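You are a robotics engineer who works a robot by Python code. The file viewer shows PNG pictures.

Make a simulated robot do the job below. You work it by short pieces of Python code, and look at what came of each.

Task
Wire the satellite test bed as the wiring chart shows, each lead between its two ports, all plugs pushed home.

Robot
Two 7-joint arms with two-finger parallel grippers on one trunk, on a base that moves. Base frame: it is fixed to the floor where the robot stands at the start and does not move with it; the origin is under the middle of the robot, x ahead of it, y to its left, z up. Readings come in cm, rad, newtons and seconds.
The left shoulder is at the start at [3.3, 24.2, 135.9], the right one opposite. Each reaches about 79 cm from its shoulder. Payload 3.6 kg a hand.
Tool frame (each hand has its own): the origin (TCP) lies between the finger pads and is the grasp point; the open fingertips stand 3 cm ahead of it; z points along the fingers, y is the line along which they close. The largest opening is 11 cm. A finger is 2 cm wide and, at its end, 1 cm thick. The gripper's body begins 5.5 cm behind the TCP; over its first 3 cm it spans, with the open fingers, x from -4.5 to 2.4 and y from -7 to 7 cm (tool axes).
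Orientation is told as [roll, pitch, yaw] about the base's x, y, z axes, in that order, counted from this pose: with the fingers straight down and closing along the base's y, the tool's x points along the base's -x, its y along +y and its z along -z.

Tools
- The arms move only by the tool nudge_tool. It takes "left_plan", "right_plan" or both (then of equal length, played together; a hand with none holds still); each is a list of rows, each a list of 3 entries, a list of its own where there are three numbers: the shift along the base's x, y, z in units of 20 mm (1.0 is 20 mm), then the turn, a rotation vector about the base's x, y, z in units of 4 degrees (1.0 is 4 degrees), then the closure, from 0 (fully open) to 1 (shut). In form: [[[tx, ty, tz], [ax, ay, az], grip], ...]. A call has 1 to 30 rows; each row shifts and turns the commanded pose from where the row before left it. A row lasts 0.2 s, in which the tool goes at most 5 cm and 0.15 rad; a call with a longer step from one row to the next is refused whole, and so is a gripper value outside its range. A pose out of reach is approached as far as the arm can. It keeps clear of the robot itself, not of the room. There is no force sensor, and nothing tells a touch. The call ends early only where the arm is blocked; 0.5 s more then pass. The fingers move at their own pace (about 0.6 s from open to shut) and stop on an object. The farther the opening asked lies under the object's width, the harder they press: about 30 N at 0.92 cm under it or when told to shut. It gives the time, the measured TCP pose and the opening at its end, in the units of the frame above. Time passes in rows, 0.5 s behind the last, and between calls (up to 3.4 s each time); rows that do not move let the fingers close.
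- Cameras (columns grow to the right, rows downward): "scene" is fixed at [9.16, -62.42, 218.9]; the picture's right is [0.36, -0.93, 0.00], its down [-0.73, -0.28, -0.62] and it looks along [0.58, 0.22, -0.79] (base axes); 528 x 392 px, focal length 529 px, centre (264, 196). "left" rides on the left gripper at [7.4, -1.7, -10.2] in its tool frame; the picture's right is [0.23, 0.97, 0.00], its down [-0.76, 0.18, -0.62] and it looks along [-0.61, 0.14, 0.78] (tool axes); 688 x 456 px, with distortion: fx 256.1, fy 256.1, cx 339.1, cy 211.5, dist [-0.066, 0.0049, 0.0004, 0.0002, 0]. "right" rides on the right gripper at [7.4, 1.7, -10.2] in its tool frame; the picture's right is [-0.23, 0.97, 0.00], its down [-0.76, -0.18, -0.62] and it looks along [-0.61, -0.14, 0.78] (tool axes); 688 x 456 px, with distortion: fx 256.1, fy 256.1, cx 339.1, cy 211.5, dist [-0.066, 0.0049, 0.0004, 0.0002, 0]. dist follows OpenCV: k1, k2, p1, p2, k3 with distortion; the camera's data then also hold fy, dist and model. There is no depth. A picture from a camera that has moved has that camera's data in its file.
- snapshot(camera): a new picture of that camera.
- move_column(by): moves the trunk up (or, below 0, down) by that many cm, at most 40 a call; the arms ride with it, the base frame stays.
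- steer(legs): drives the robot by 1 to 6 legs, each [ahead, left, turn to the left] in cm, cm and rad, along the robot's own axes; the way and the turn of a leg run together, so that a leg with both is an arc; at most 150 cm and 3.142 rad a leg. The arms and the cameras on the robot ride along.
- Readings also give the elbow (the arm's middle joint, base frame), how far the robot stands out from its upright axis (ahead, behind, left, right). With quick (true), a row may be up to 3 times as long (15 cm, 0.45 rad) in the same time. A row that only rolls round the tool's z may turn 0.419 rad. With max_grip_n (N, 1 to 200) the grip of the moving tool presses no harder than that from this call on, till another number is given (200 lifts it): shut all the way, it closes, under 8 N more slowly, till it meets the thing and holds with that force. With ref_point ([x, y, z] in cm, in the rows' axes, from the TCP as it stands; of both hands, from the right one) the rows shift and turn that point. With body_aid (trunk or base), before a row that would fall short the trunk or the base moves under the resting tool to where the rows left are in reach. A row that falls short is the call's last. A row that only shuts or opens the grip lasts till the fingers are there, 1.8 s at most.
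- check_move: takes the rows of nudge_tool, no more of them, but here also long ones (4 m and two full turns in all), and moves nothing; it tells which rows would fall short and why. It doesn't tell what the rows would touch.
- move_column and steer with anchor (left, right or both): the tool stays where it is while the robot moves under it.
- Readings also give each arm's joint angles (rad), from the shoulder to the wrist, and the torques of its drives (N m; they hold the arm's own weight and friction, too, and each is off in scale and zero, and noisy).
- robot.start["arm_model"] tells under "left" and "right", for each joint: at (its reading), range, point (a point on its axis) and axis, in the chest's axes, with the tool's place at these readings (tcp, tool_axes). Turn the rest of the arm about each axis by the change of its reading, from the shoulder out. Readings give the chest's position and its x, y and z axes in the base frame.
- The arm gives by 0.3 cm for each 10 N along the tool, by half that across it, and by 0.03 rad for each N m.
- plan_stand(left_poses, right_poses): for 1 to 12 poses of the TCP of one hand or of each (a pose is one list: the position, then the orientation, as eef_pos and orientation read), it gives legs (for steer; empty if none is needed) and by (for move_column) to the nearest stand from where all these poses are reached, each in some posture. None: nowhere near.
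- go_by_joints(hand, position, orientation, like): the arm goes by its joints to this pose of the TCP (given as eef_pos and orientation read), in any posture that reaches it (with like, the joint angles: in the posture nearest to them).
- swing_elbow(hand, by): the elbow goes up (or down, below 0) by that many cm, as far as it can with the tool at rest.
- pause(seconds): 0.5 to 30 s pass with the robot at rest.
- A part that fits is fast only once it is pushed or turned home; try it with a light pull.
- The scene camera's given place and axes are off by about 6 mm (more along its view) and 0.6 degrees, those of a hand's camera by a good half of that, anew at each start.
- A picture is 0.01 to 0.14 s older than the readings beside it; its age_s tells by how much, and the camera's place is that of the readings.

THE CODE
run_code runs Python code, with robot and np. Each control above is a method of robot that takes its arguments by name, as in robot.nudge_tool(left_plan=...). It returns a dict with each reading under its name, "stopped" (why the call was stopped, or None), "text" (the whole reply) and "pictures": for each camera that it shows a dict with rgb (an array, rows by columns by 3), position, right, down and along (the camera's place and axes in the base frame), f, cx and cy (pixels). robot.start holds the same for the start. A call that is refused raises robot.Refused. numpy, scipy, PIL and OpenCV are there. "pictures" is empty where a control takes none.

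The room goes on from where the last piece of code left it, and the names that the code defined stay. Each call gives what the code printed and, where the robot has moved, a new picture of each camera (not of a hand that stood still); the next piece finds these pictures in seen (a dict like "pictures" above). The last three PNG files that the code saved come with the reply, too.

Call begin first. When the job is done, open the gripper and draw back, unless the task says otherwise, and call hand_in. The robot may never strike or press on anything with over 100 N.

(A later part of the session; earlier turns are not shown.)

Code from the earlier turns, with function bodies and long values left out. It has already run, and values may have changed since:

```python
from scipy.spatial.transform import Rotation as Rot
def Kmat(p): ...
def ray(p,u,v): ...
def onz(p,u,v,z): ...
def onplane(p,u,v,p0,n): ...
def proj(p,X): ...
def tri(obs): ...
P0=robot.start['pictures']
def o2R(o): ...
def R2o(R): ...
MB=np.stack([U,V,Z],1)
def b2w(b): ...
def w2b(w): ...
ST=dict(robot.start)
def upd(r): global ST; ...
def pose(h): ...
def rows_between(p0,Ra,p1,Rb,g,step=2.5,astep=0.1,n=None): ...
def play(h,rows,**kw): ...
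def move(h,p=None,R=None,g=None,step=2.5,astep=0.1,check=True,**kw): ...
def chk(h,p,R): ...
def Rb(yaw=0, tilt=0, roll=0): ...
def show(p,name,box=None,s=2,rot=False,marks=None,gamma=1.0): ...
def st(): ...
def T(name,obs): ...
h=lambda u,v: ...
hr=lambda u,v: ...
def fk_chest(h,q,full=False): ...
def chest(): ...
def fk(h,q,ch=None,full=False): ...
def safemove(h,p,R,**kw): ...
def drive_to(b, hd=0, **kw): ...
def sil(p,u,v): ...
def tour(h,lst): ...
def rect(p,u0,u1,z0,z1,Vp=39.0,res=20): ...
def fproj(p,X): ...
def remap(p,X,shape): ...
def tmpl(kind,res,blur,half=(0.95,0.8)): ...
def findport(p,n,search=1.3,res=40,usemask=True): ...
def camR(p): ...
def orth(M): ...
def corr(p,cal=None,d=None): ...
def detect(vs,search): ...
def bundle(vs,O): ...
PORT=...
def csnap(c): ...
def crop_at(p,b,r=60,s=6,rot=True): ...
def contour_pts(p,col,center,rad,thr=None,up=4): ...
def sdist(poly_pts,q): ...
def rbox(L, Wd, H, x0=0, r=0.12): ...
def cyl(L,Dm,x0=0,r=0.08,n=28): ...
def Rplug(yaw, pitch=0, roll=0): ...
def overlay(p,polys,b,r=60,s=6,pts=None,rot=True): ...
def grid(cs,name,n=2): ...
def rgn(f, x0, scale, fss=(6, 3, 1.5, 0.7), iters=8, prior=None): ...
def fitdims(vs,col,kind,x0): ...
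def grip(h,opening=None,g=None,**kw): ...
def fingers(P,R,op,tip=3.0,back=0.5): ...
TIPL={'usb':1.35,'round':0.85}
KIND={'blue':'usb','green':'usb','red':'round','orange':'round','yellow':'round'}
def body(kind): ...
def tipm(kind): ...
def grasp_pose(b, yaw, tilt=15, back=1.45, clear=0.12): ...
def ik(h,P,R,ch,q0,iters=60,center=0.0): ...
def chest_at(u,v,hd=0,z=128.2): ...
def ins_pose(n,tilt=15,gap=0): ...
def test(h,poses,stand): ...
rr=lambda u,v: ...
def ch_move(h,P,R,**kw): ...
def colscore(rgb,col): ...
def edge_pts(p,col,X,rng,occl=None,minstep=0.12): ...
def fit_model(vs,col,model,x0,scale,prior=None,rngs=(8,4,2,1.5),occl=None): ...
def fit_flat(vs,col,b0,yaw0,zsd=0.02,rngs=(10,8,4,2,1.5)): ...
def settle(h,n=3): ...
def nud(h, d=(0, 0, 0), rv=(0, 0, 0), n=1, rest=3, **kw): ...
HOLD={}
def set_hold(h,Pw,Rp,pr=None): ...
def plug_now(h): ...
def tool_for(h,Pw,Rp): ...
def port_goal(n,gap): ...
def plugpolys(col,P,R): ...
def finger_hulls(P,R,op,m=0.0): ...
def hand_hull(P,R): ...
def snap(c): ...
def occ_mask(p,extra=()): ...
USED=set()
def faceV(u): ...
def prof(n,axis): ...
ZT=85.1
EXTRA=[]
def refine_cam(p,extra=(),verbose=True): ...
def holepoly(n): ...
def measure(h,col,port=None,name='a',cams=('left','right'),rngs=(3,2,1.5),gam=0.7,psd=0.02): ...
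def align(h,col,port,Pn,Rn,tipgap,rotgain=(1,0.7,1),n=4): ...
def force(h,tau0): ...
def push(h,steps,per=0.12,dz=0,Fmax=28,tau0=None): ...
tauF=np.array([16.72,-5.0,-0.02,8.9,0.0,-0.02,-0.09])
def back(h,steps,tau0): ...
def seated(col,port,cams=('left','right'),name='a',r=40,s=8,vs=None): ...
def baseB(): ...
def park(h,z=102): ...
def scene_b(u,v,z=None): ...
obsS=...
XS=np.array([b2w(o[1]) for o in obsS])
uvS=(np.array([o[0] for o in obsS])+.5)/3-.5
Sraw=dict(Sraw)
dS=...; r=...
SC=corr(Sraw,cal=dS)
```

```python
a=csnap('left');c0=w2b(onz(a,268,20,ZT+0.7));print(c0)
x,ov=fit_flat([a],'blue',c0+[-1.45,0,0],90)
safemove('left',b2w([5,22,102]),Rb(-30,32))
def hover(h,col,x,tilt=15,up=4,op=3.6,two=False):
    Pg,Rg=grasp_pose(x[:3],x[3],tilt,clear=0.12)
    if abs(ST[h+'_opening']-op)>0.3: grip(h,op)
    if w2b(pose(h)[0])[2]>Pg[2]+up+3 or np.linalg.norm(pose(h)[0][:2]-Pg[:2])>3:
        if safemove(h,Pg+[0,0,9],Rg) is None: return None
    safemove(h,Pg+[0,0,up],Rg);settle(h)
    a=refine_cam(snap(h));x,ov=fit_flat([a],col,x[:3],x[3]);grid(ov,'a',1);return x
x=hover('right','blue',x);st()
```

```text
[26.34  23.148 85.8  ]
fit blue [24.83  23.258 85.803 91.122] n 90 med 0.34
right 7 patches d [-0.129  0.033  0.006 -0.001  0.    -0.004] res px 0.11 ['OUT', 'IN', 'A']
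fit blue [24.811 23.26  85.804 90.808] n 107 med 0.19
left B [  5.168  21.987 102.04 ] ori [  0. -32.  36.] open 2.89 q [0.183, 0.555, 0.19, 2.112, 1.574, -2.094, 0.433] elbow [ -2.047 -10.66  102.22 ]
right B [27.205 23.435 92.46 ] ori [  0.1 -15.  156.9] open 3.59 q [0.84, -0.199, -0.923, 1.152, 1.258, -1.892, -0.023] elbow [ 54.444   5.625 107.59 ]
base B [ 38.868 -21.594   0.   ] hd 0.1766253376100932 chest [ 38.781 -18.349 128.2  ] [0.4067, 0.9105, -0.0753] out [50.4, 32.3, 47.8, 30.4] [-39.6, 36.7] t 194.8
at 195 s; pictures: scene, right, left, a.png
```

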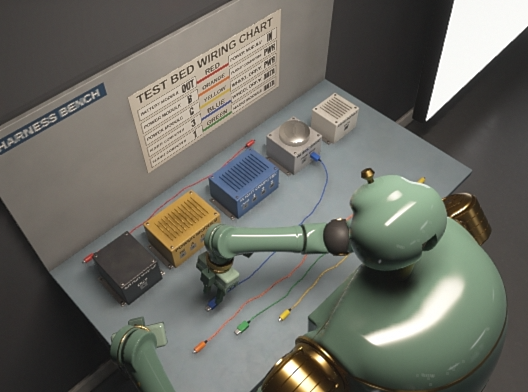

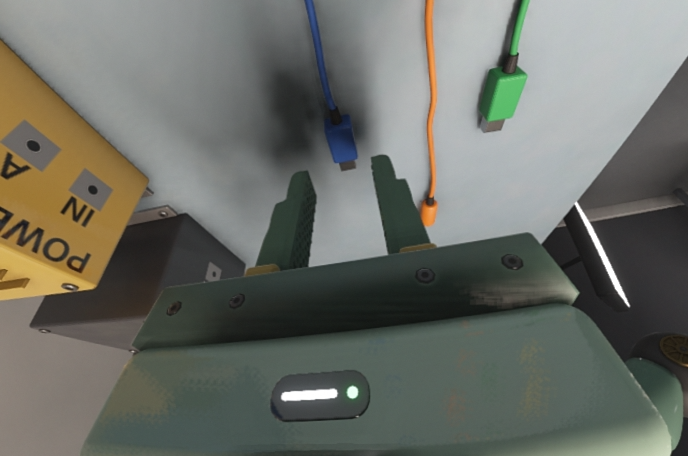

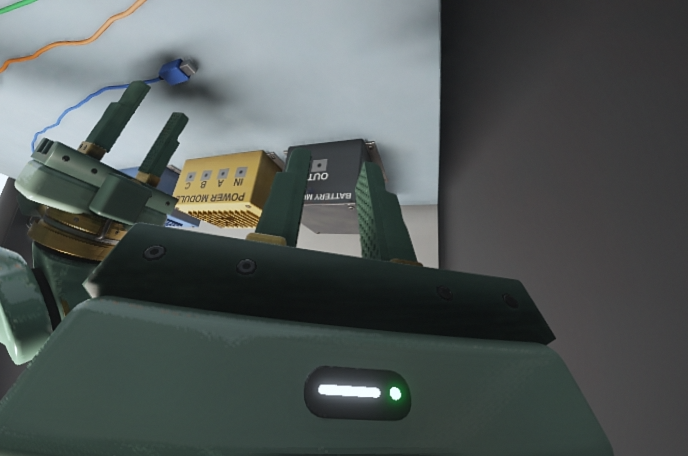

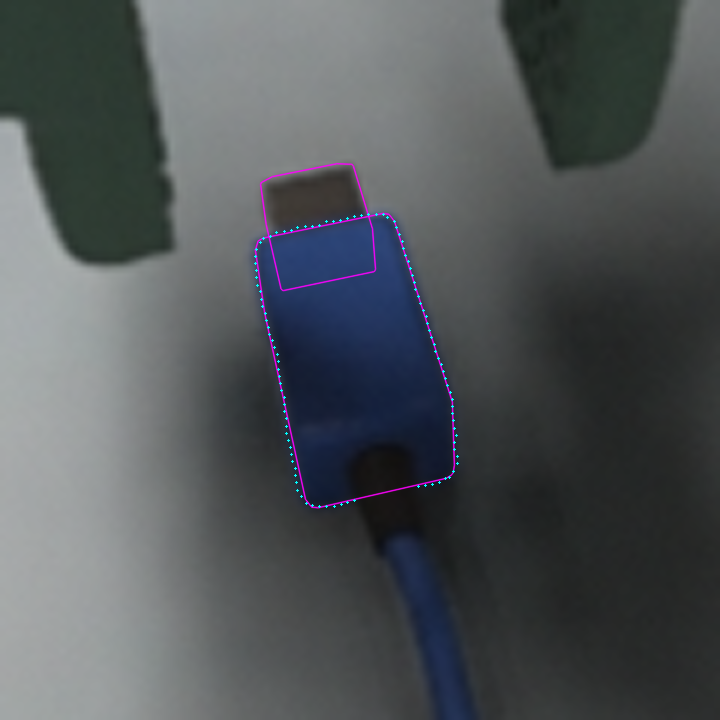

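```python
def pick(h,col,x,tilt=15,clear=0.12):
    Pg,Rg=grasp_pose(x[:3],x[3],tilt,clear=clear)
    move(h,Pg+[0,0,1.0],Rg,step=1.0);settle(h,2)
    move(h,Pg,Rg,step=0.5);settle(h,2)
    print('err',((pose(h)[0]-Pg)@MB).round(2),'opening',grip(h,g=1.0))
    settle(h,1)
    set_hold(h,b2w([x[0],x[1],ZT+0.71]),Rplug(x[3]),(Pg,Rg));HOLD[h][0][1]=0.1
    return csnap(h)
def carry(h,path,step=1.5):
    for b,yaw in path:
        if safemove(h,*tool_for(h,b2w(b),Rplug(yaw)),step=step,astep=0.08) is None: return False
    return True
a=pick('right','blue',x)
nud('right',[0,0,5],n=4,rest=0)
carry('right',[([27,30,92],40),([34,33,92],-10),([46,34,91.5],-45)]);st()
```

```text
err [ 0.04  0.01 -0.01] opening 1.68
left B [  5.173  21.978 102.04 ] ori [ -0.1 -32.1  35.9] open 2.89 q [0.183, 0.555, 0.19, 2.114, 1.576, -2.094, 0.435] elbow [ -2.047 -10.66  102.22 ]
right B [44.699 32.33  94.19 ] ori [ -0.2 -14.9  21.3] open 1.68 q [0.754, -0.213, -0.464, 1.196, 0.714, -2.288, 2.073] elbow [ 55.028   4.264 106.16 ]
base B [ 38.868 -21.594   0.   ] hd 0.1766253376100932 chest [ 38.781 -18.349 128.18 ] [0.4067, 0.9104, -0.0754] out [58.3, 32.3, 47.9, 30.5] [-39.6, 36.7] t 207.6
at 208 s; pictures: scene, right
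```

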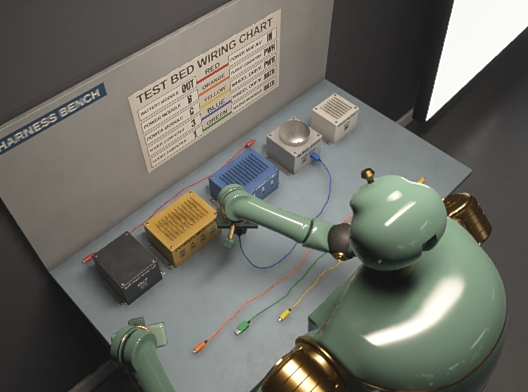

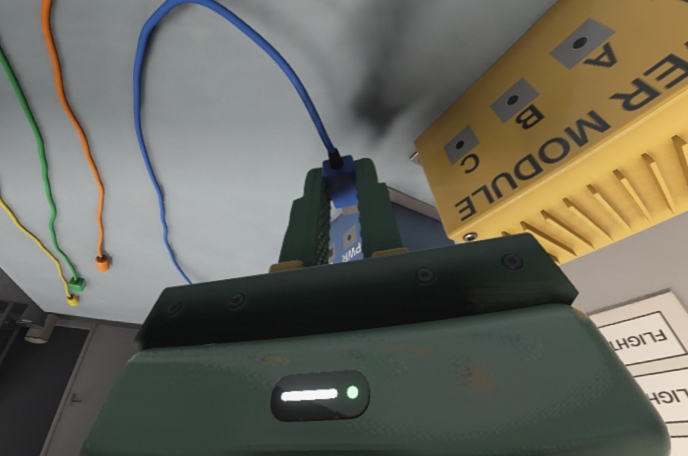

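```python
DIM={'usb':(2.92,1.74,1.43),'round':(2.97,1.45)}
def viewer(h,port,du=13.3,v=29.5,z=93.5,yaw=65,op=9):
    s=-1 if h=='left' else 1
    if abs(ST[h+'_opening']-op)>0.5: grip(h,op)
    P=b2w([PORT[port][0]+s*du,v,z]);R=Rb(s*yaw,35)
    if np.linalg.norm(pose(h)[0]-P)>8: safemove(h,b2w([PORT[port][0]+s*(du+2),v-3,z+6]),R)
    return safemove(h,P,R)
carry('right',[([60,35,90.5],-40),([65,36,89.5],0)])
safemove('right',*tool_for('right',*port_goal('F3',3.2)),step=1);settle('right')
viewer('left','F3');st()
Pn,Rn,vs=measure('right','blue','F3',psd=0.004)
```

```text
left B [51.52  29.598 93.42 ] ori [  0.1 -35.    1. ] open 9.01 q [0.709, -0.218, -0.674, 1.183, 0.909, -1.475, 0.005] elbow [ 23.066   2.809 105.21 ]
right B [65.098 33.892 91.65 ] ori [  0.2 -14.9  65.8] open 1.68 q [0.649, 0.361, -0.405, 1.429, 1.08, -1.946, 0.956] elbow [ 73.275   1.782 104.75 ]
base B [ 38.868 -21.594   0.   ] hd 0.1766253376100932 chest [ 38.858 -18.424 128.36 ] [0.4066, 0.9105, -0.0756] out [58.1, 32.3, 30.5, 41.2] [-39.6, 36.7] t 219.9
left 13 patches d [ 0.032 -0.054 -0.051 -0.002 -0.001  0.001] res px 0.23 ['C', 'F1', 'F2', 'F3']
right 18 patches d [-0.049 -0.026 -0.033 -0.001  0.001  0.   ] res px 0.28 ['FPWR', 'F1', 'F2', 'F3', 'WPWR', 'RDATA']
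shift [ 0.049  0.179 -0.02 ] rot [ 0.  -0.  -0.1] n [22, 53] med 0.27 | roll,pitch(down),yaw err [ 0.2  0.1 -0.4]
front-port [ 0.074 -3.231  0.128]  tip-port [ 0.08  -1.881  0.126]
at 220 s; pictures: scene, right, left, a.png
```

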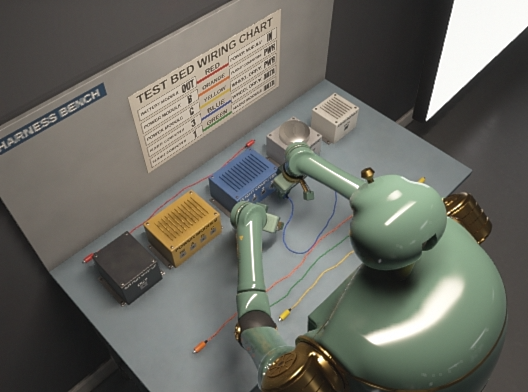

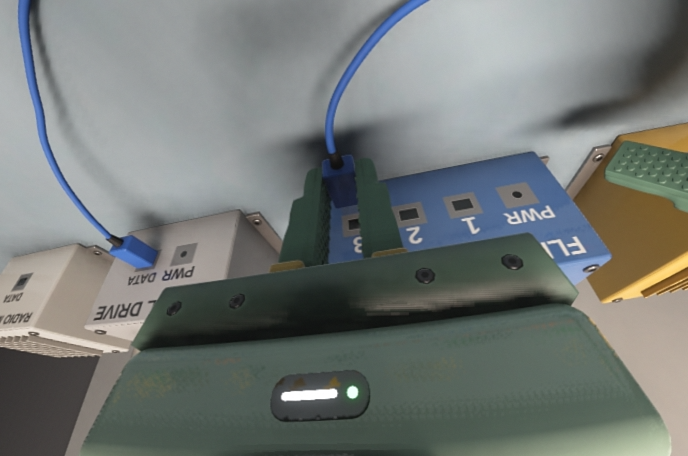

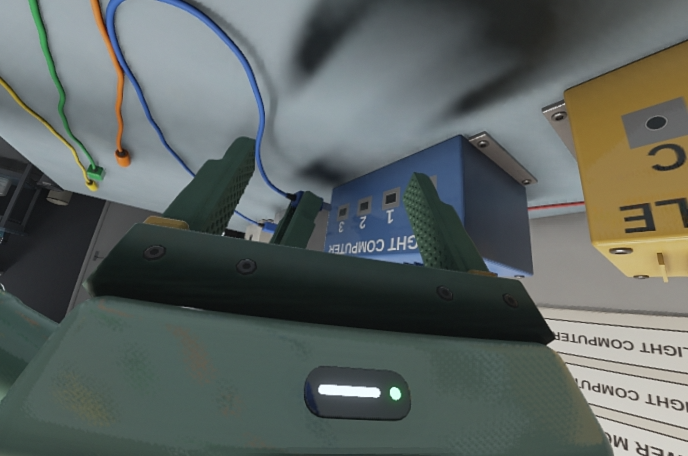

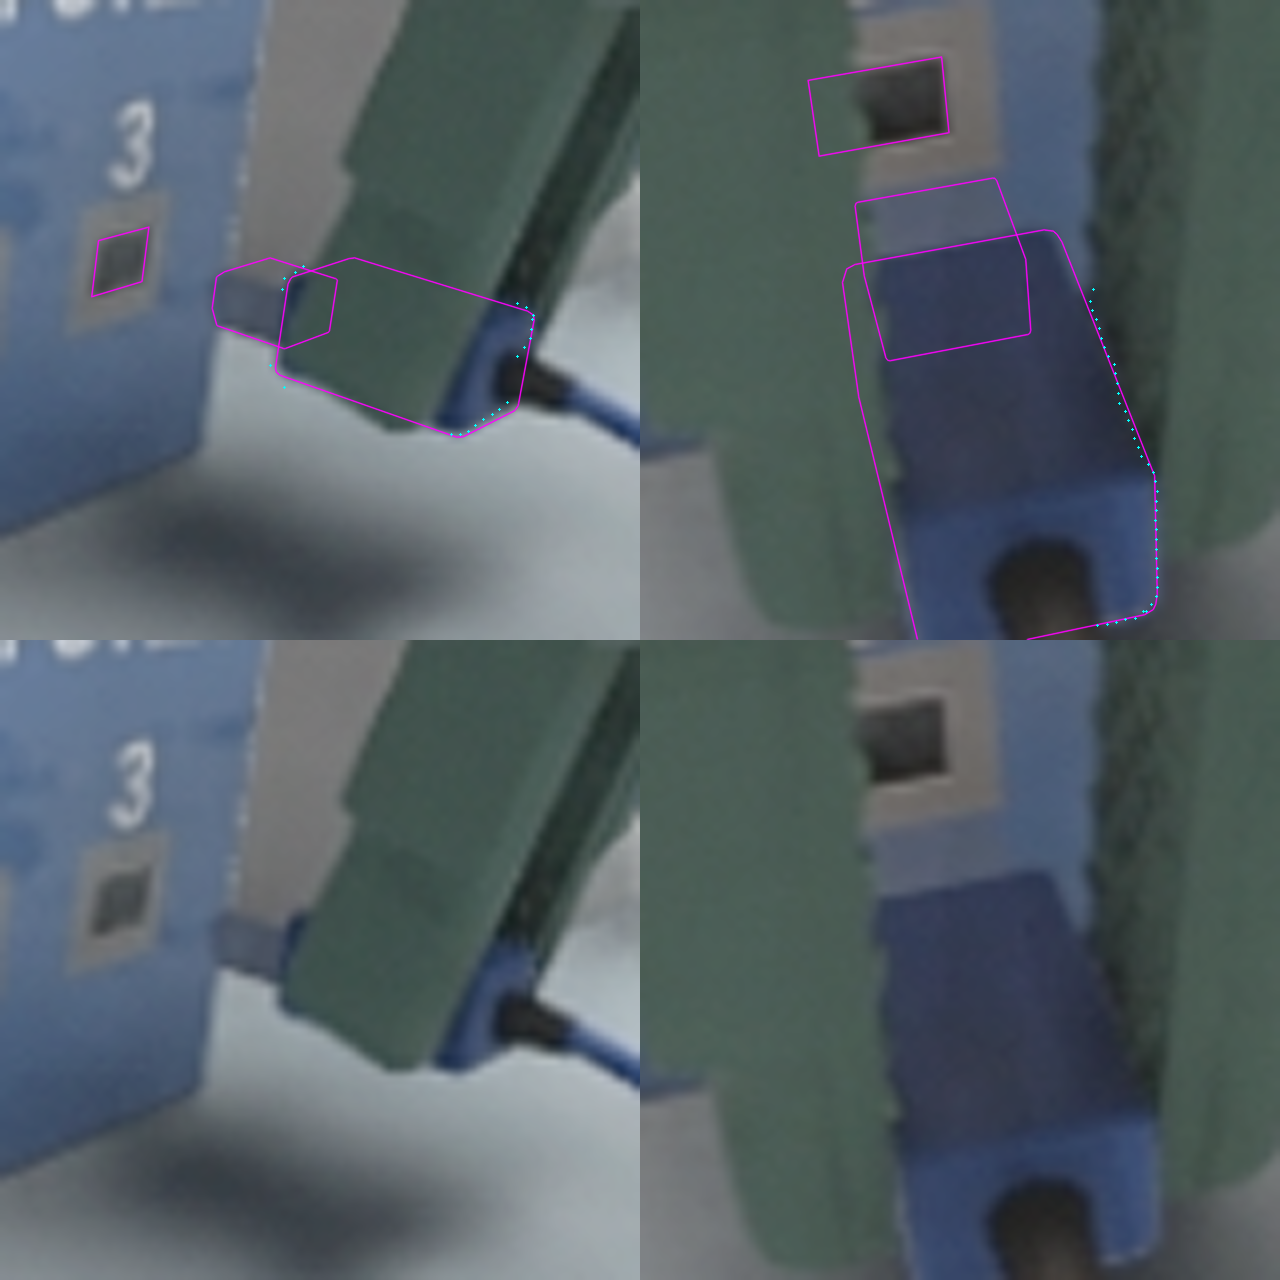

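```python
align('right','blue','F3',Pn,Rn,0.35)
Pn,Rn,vs=measure('right','blue','F3',psd=0.004)
```

```text
moved [-0.061  1.53  -0.129] [-0.2 -0.   0.4] reading moved [-0.058  1.605 -0.3  ]
left 12 patches d [-0.021 -0.103 -0.1    0.     0.     0.   ] res px 0.22 ['C', 'F1', 'F2']
right 18 patches d [ 0.037 -0.031  0.003 -0.     0.001 -0.001] res px 1.02 ['FPWR', 'F1', 'F2', 'F3', 'WPWR', 'RDATA']
shift [-0.031 -0.078  0.04 ] rot [-0.  -0.4  0.1] n [16, 70] med 0.18 | roll,pitch(down),yaw err [-0.  -0.4  0.1]
front-port [-0.027 -1.778  0.04 ]  tip-port [-0.032 -0.428  0.049]
at 222 s; pictures: scene, right, a.png
```

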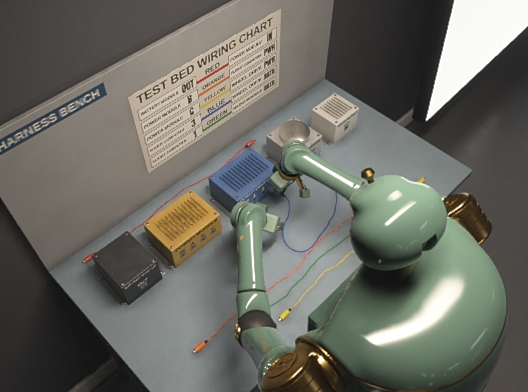

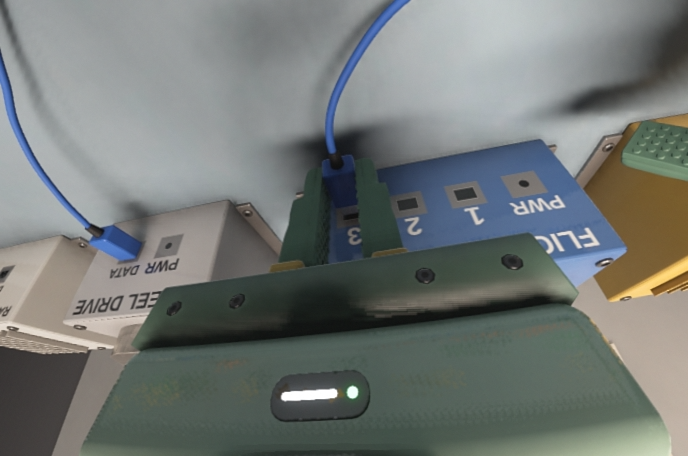

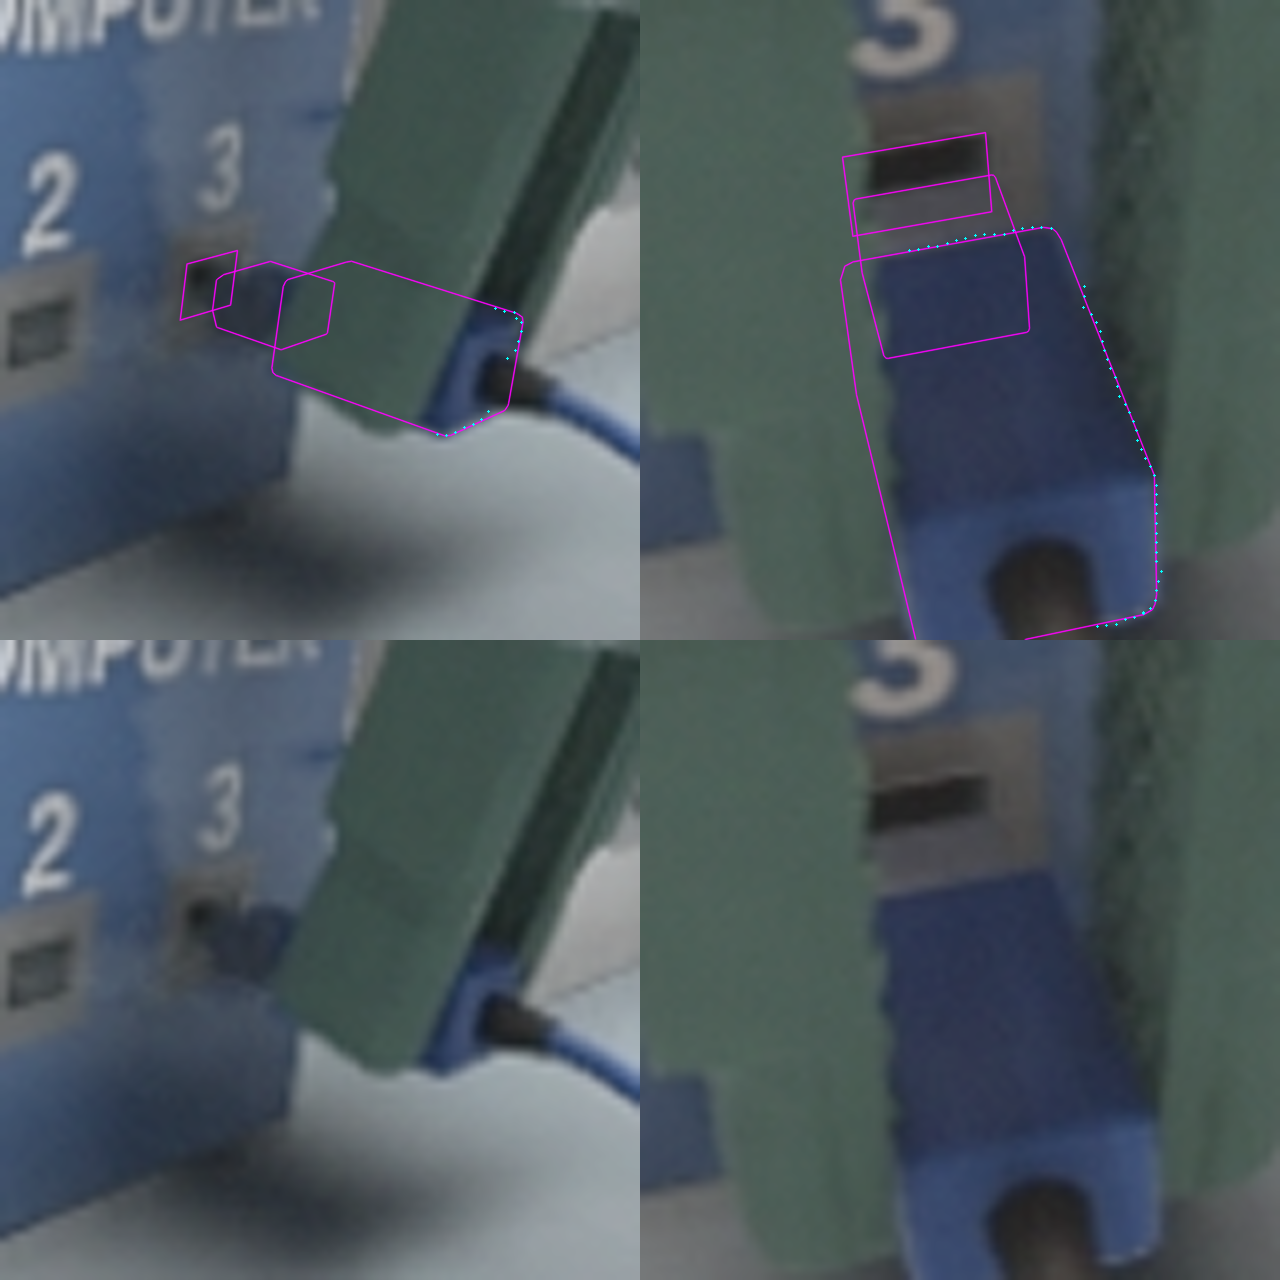

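```python
TAU={}
def insert(h,col,port,Pn,Rn,Fhome=22):
    L=TIPL[KIND[col]];tip=w2b(Pn+L*Rn[:,0])-PORT[port];gap=-tip[1]
    set_hold(h,Pn,Rn)
    tau0=np.array(ST[h+'_joint torques']);TAU[h]=tau0;P0,Rr=pose(h);tot=0;log=[];first=True
    while tot<gap+L+1.15:
        s=0.25 if tot<gap+L else 0.15
        d=[-0.0028*s,s,0]
        if first: d[0]-=0.7*tip[0];d[2]-=0.7*tip[2];first=False
        r=nud(h,d,n=2,rest=2);tot+=s
        P,R=pose(h);mv=(P-P0)@MB;F=force(h,tau0);log.append('%.2f:%.2f/%.0fN'%(tot-gap,mv[1]-gap,F[1]))
        if r.get('stopped') or np.linalg.norm(F)>Fhome: break
        if mv[1]-gap<0.22 and F[1]>11: print('load rises at the mouth');break
    print('depth cmd:meas/force',' '.join(log),'| L',L,'F',F.round(0),'side',mv[[0,2]].round(2))
    return measure(h,col,port,psd=0.004)
Pn,Rn,vs=insert('right','blue','F3',Pn,Rn)
```

```text
depth cmd:meas/force -0.18:-0.14/-1N 0.07:0.11/1N 0.32:0.33/1N 0.57:0.44/4N 0.82:0.61/3N 1.07:0.68/7N 1.32:1.01/11N 1.57:1.28/8N 1.72:1.33/10N 1.87:1.44/14N 2.02:1.44/18N 2.17:1.46/23N | L 1.35 F [ 1. 23. -2.] side [0.01 0.14]
left 8 patches d [0.016 0.025 0.076 0.001 0.001 0.002] res px 0.31 ['C', 'F1']
right 17 patches d [-0.057 -0.009  0.088 -0.002  0.001  0.   ] res px 0.3 ['FPWR', 'F1', 'F2', 'WPWR']
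shift [ 0.028 -0.136 -0.109] rot [ 0.  -0.2 -0.1] n [20, 80] med 0.23 | roll,pitch(down),yaw err [-0.   0.5  0.3]
front-port [ 0.003 -0.069  0.031]  tip-port [-0.007  1.281  0.02 ]
at 232 s; pictures: scene, right, a.png
```

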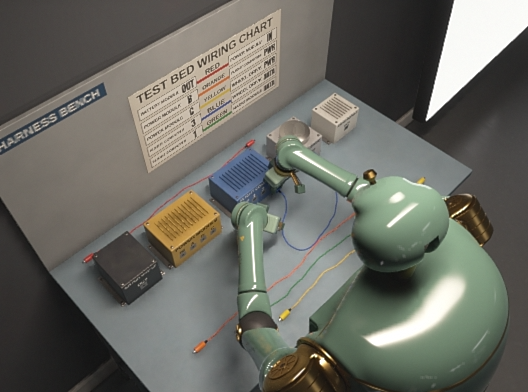

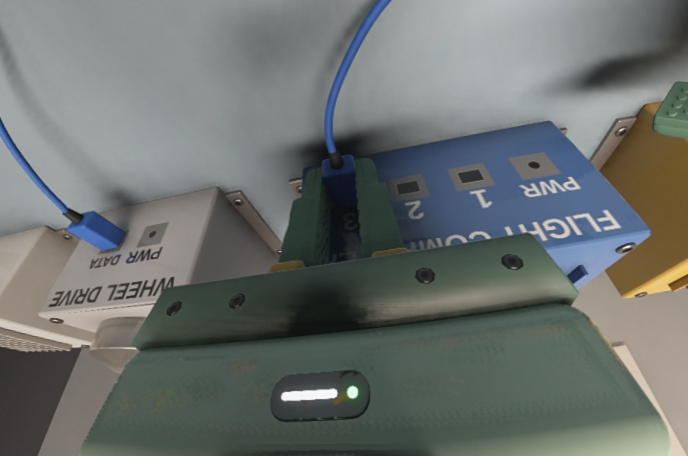

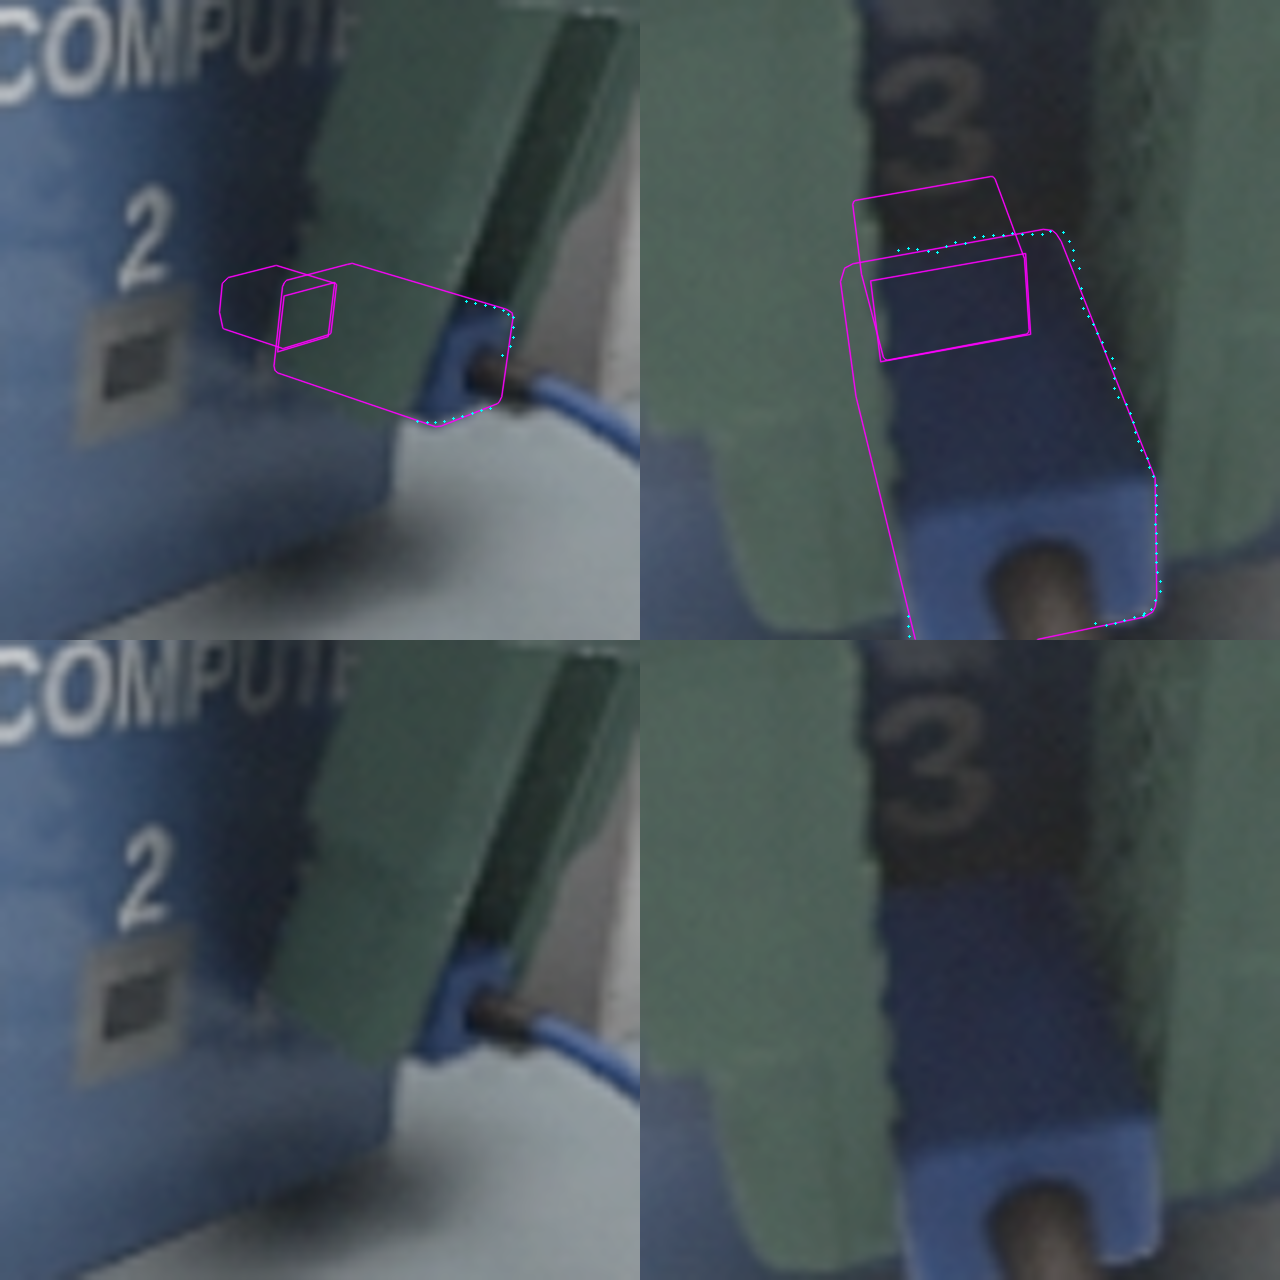

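```python
def release(h,col,port,pull=True,op=2.8):
    tau0=TAU[h];P0,_=pose(h);tot=0;log=[]
    for s in [0.35,0.25,0.15,0.1,0.1,0.1,0.1]:
        nud(h,[0,-s,0],n=2,rest=2);tot+=s;F=force(h,tau0);log.append('%.2f:%.2f/%.0fN'%(tot,((pose(h)[0]-P0)@MB)[1],F[1]))
        if F[1]<(-1.5 if pull else 3): break
    if pull:
        for s in [0.35,0.25,-0.35]:
            nud(h,[0,s,0],n=2,rest=2);tot-=s;F=force(h,tau0);log.append('%.2f:%.2f/%.0fN'%(tot,((pose(h)[0]-P0)@MB)[1],F[1]))
    print('back cmd:meas/force',' '.join(log))
    grip(h,op);nud(h,[0,-1.2,4.5],n=4);HOLD.pop(h,None)
    return seated(col,port,r=32,s=7)
release('right','blue','F3');
```

```text
back cmd:meas/force 0.35:-0.01/14N 0.60:-0.02/9N 0.75:-0.04/3N 0.85:-0.05/-2N 0.50:-0.03/10N 0.25:-0.01/17N 0.60:-0.03/6N
left 9 patches d [ 0.021 -0.052  0.142  0.001  0.001 -0.001] res px 0.59 ['C', 'F1', 'F2']
right 21 patches d [-0.118 -0.081 -0.058 -0.002  0.002 -0.   ] res px 0.19 ['FPWR', 'F1', 'F2', 'WPWR', 'RDATA']
F3 blue front-port [-0.01 -0.04 -0.06] rot [0.3 1.5 0.6] n [62, 78] med 0.22
at 242 s; pictures: scene, right, a.png
```

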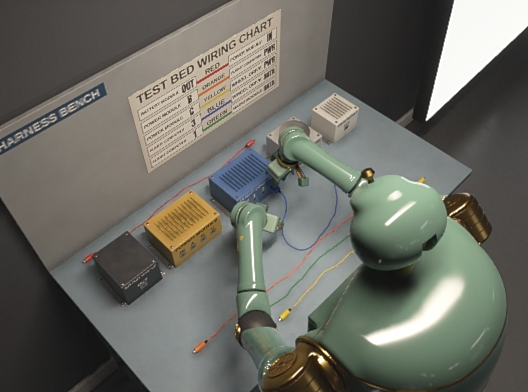

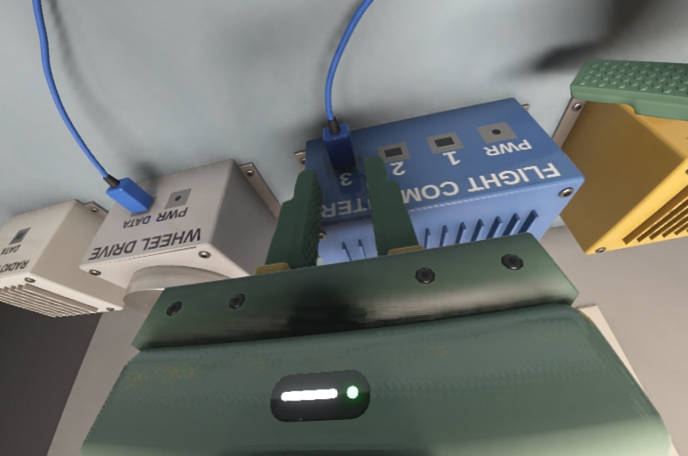

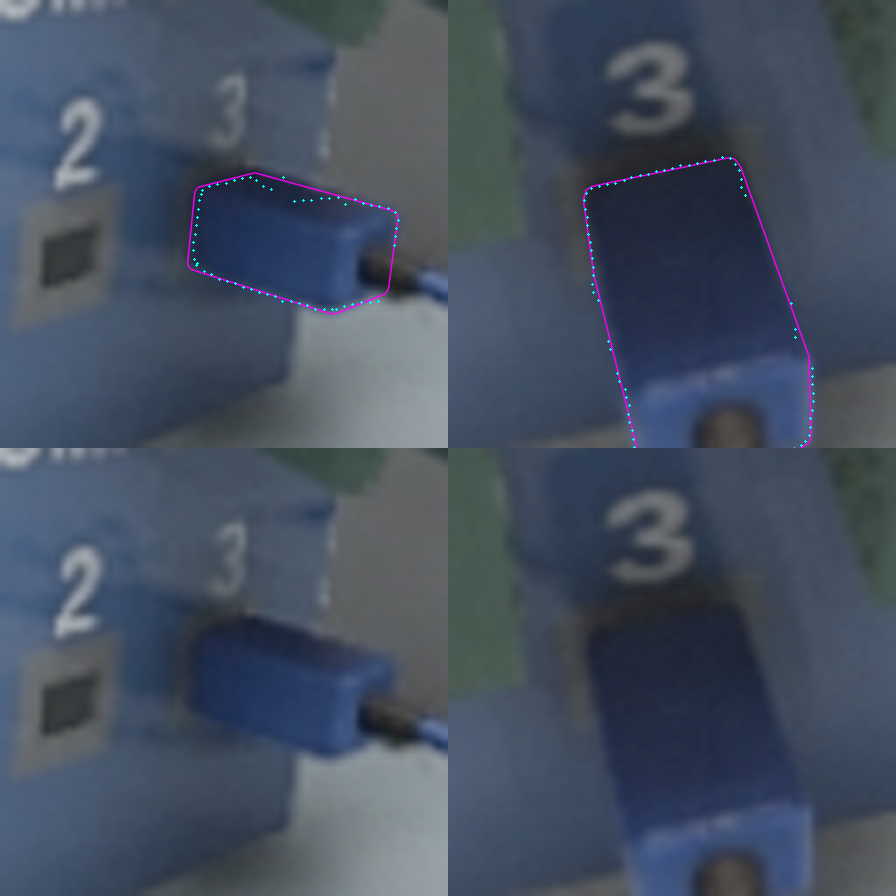

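```python
park('left');park('right')
drive_to([34.5,-21.5],0)
safemove('left',b2w([-4,18,102]),Rb(-40,32))
c0=scene_b(200,346.5);print(c0)
x=np.array([c0[0]-1.45,c0[1],ZT+.7,90])
x=hover('right','orange',x);st()
```

```text
[15.578 16.437 85.8  ]
right 5 patches d [-0.004  0.1    0.05  -0.     0.    -0.004] res px 0.11 ['OUT']
fit orange [14.047 16.546 85.802 89.462] n 93 med 0.15
left B [ -3.863  17.933 102.11 ] ori [ -0.1 -32.   26.2] open 9.01 q [0.037, 0.627, 0.405, 2.091, 1.817, -2.128, 0.188] elbow [ -8.898 -14.816 103.42 ]
right B [16.318 16.541 92.32 ] ori [  0.  -14.8 155.7] open 3.59 q [0.827, -0.286, -1.131, 1.199, 1.248, -1.838, 0.208] elbow [ 47.336   4.255 107.76 ]
base B [ 34.418 -21.506   0.   ] hd 0.06203377858392845 chest [ 34.468 -18.474 128.3  ] [0.4068, 0.9104, -0.0753] out [44.5, 32.3, 51.3, 30.8] [-39.6, 36.7] t 259.0
at 259 s; pictures: scene, right, left, a.png
```

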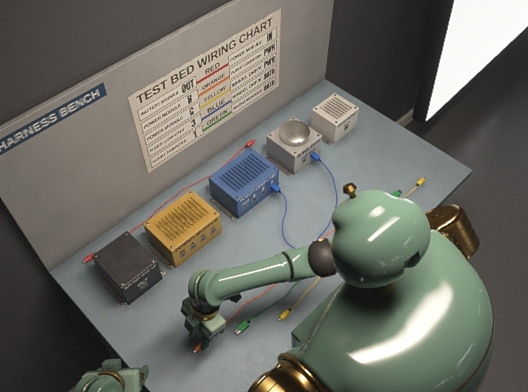

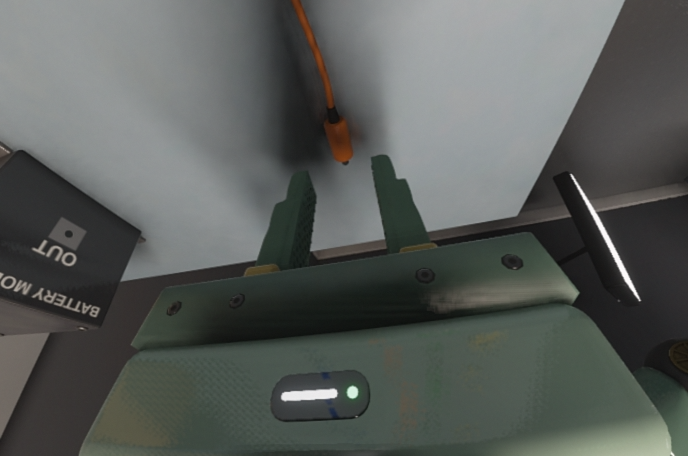

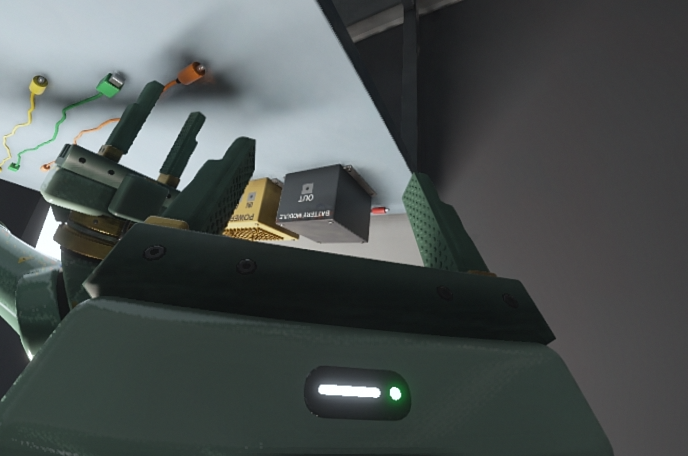

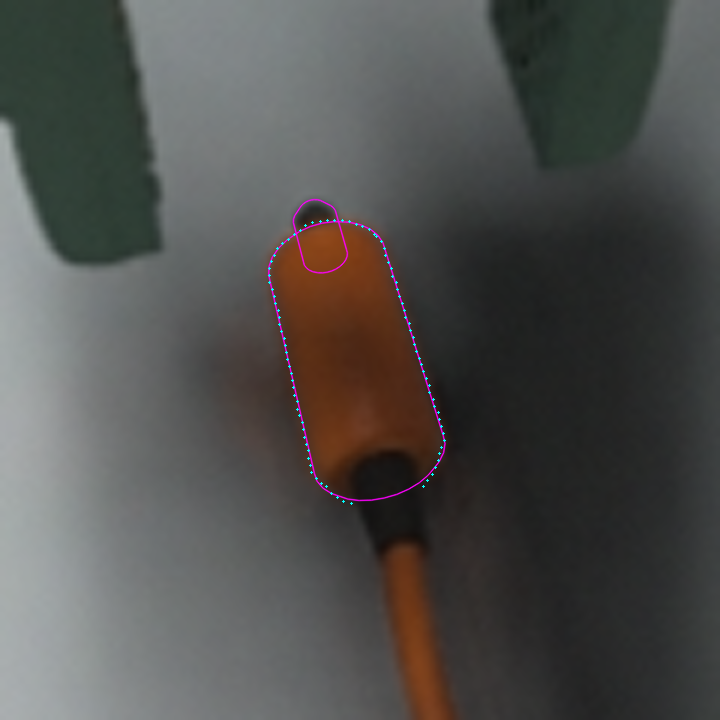

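```python
a=pick('right','orange',x,clear=0.1)
nud('right',[0,0,5],n=4,rest=0)
carry('right',[([20,25,91.5],45),([29,33,91],0),([36.7,35.5,89.8],0)])
safemove('right',*tool_for('right',*port_goal('B',2.8)),step=1);settle('right')
viewer('left','B');st()
Pn,Rn,vs=measure('right','orange','B',psd=0.03)
```

```text
err [ 0.16  0.06 -0.1 ] opening 1.36
move err right [0.178 0.126 0.223] 0.77
left B [23.445 29.643 93.6  ] ori [ -0.2 -35.1   0.9] open 9.01 q [0.469, 0.119, -0.227, 1.611, 1.279, -1.888, -0.19] elbow [  7.194  -1.96  100.83 ]
right B [36.868 34.283 91.49 ] ori [ -0.2 -15.2  66.5] open 1.36 q [0.864, -0.049, -0.798, 1.119, 0.922, -1.855, 1.306] elbow [ 55.336   6.963 107.48 ]
base B [ 34.418 -21.506   0.   ] hd 0.06203377858392845 chest [ 34.506 -18.435 128.33 ] [0.4067, 0.9104, -0.0754] out [58.3, 32.3, 33.0, 30.5] [-39.6, 36.7] t 276.1
left 14 patches d [-0.139 -0.203  0.001 -0.001  0.002 -0.   ] res px 0.23 ['OUT', 'IN', 'A', 'B']
right 17 patches d [-0.006 -0.109  0.031 -0.003  0.001  0.001] res px 0.26 ['IN', 'A', 'FPWR', 'F1', 'F2']
shift [-0.075  0.096  0.03 ] rot [0.  0.4 0. ] n [18, 45] med 0.25 | roll,pitch(down),yaw err [-0.2  0.2  0.3]
front-port [-0.011 -2.827  0.023]  tip-port [-0.017 -1.978  0.02 ]
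at 276 s; pictures: scene, right, left, a.png
```

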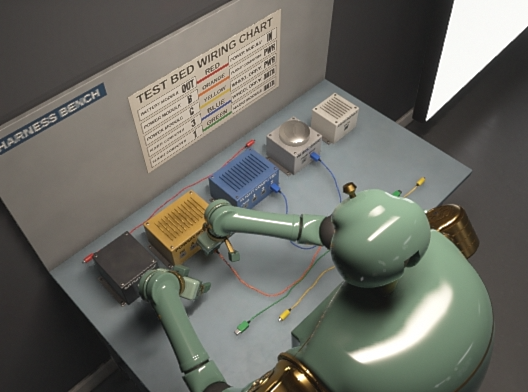

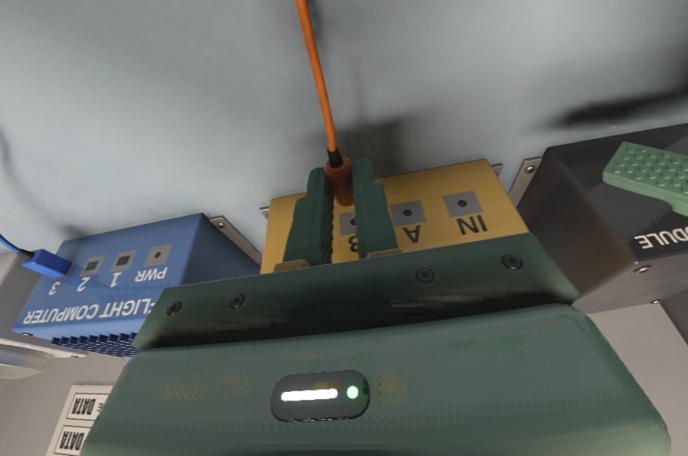

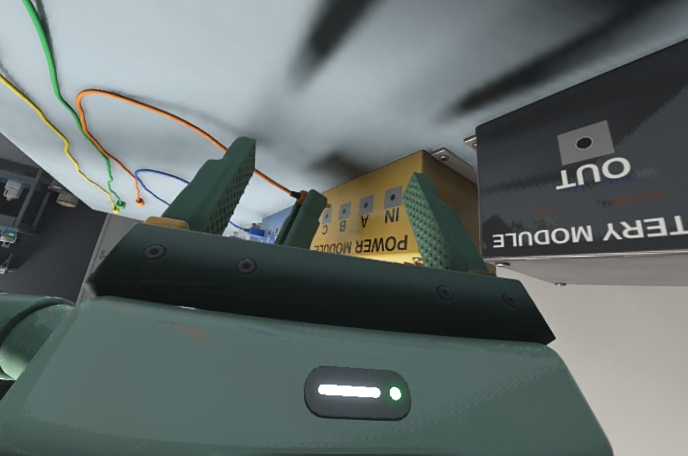

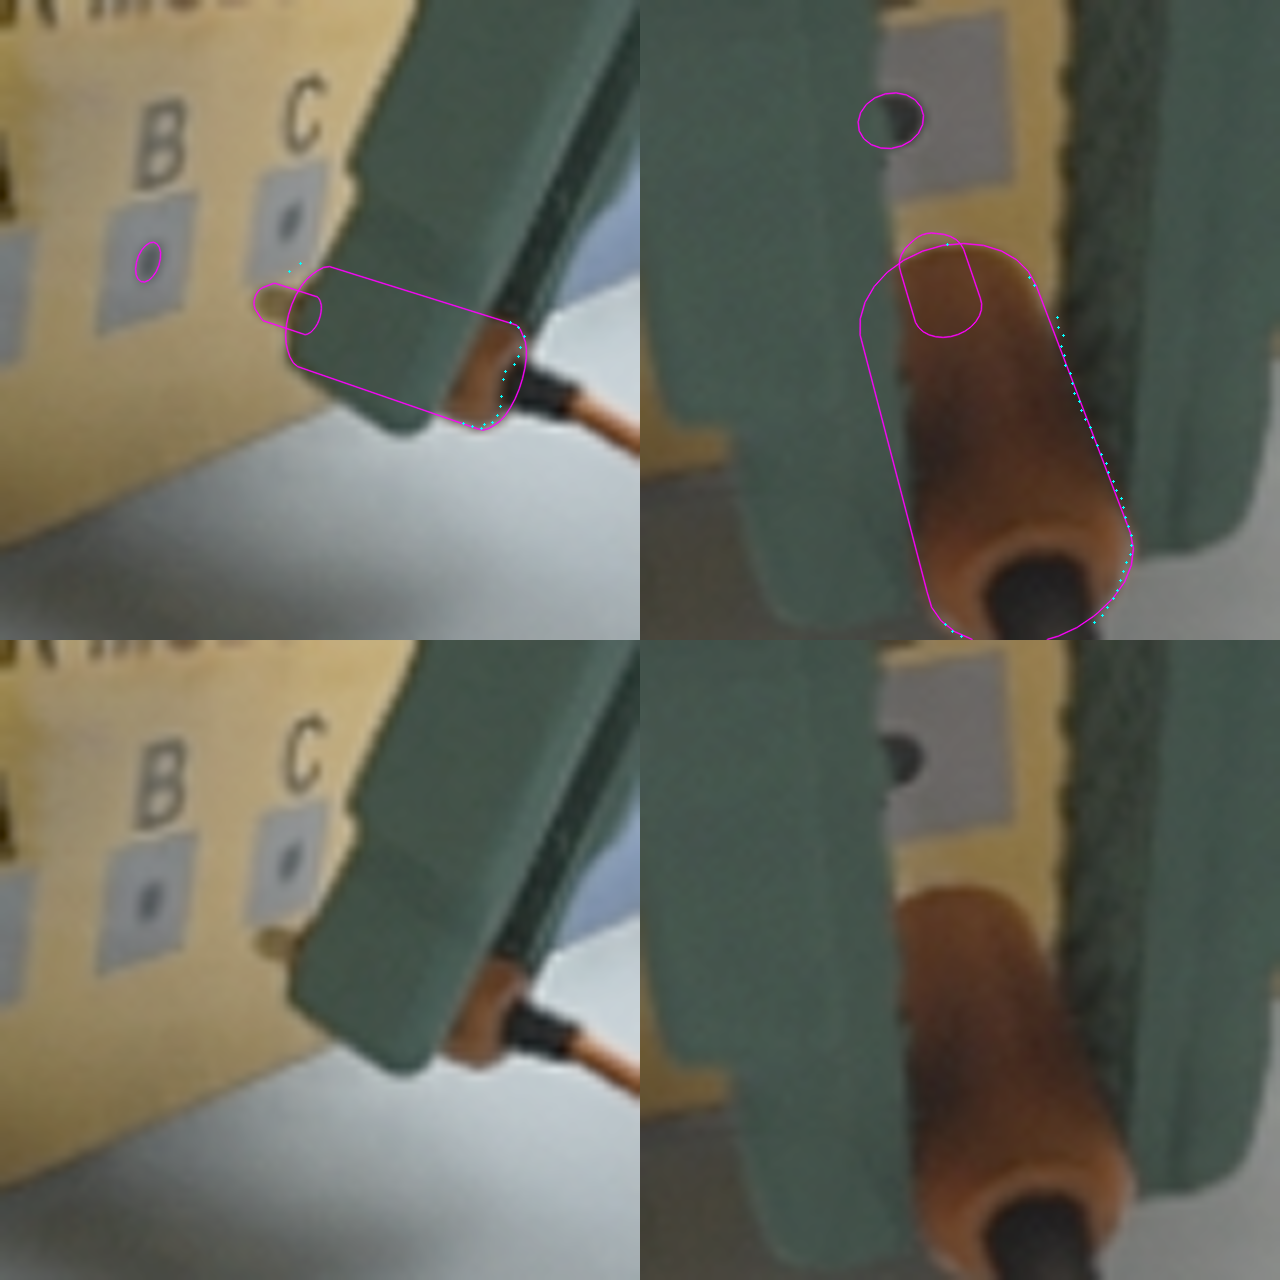

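```python
align('right','orange','B',Pn,Rn,0.35,rotgain=(0,0.5,1))
Pn,Rn,vs=measure('right','orange','B',psd=0.004)
```

```text
moved [ 0.002  1.622 -0.025] [ 0.  -0.1 -0.3] reading moved [0.007 1.656 0.03 ]
left 10 patches d [-0.091 -0.021 -0.07  -0.001  0.001  0.001] res px 0.16 ['OUT', 'IN']
right 18 patches d [ 0.042 -0.062  0.    -0.003  0.001  0.001] res px 0.46 ['IN', 'A', 'FPWR', 'F1', 'F2']
shift [0.048 0.047 0.005] rot [-0.  -0.4 -0.2] n [17, 57] med 0.28 | roll,pitch(down),yaw err [-0.2 -0.3 -0.2]
front-port [ 0.051 -1.152  0.007]  tip-port [ 0.052 -0.303  0.011]
at 278 s; pictures: scene, right, a.png
```

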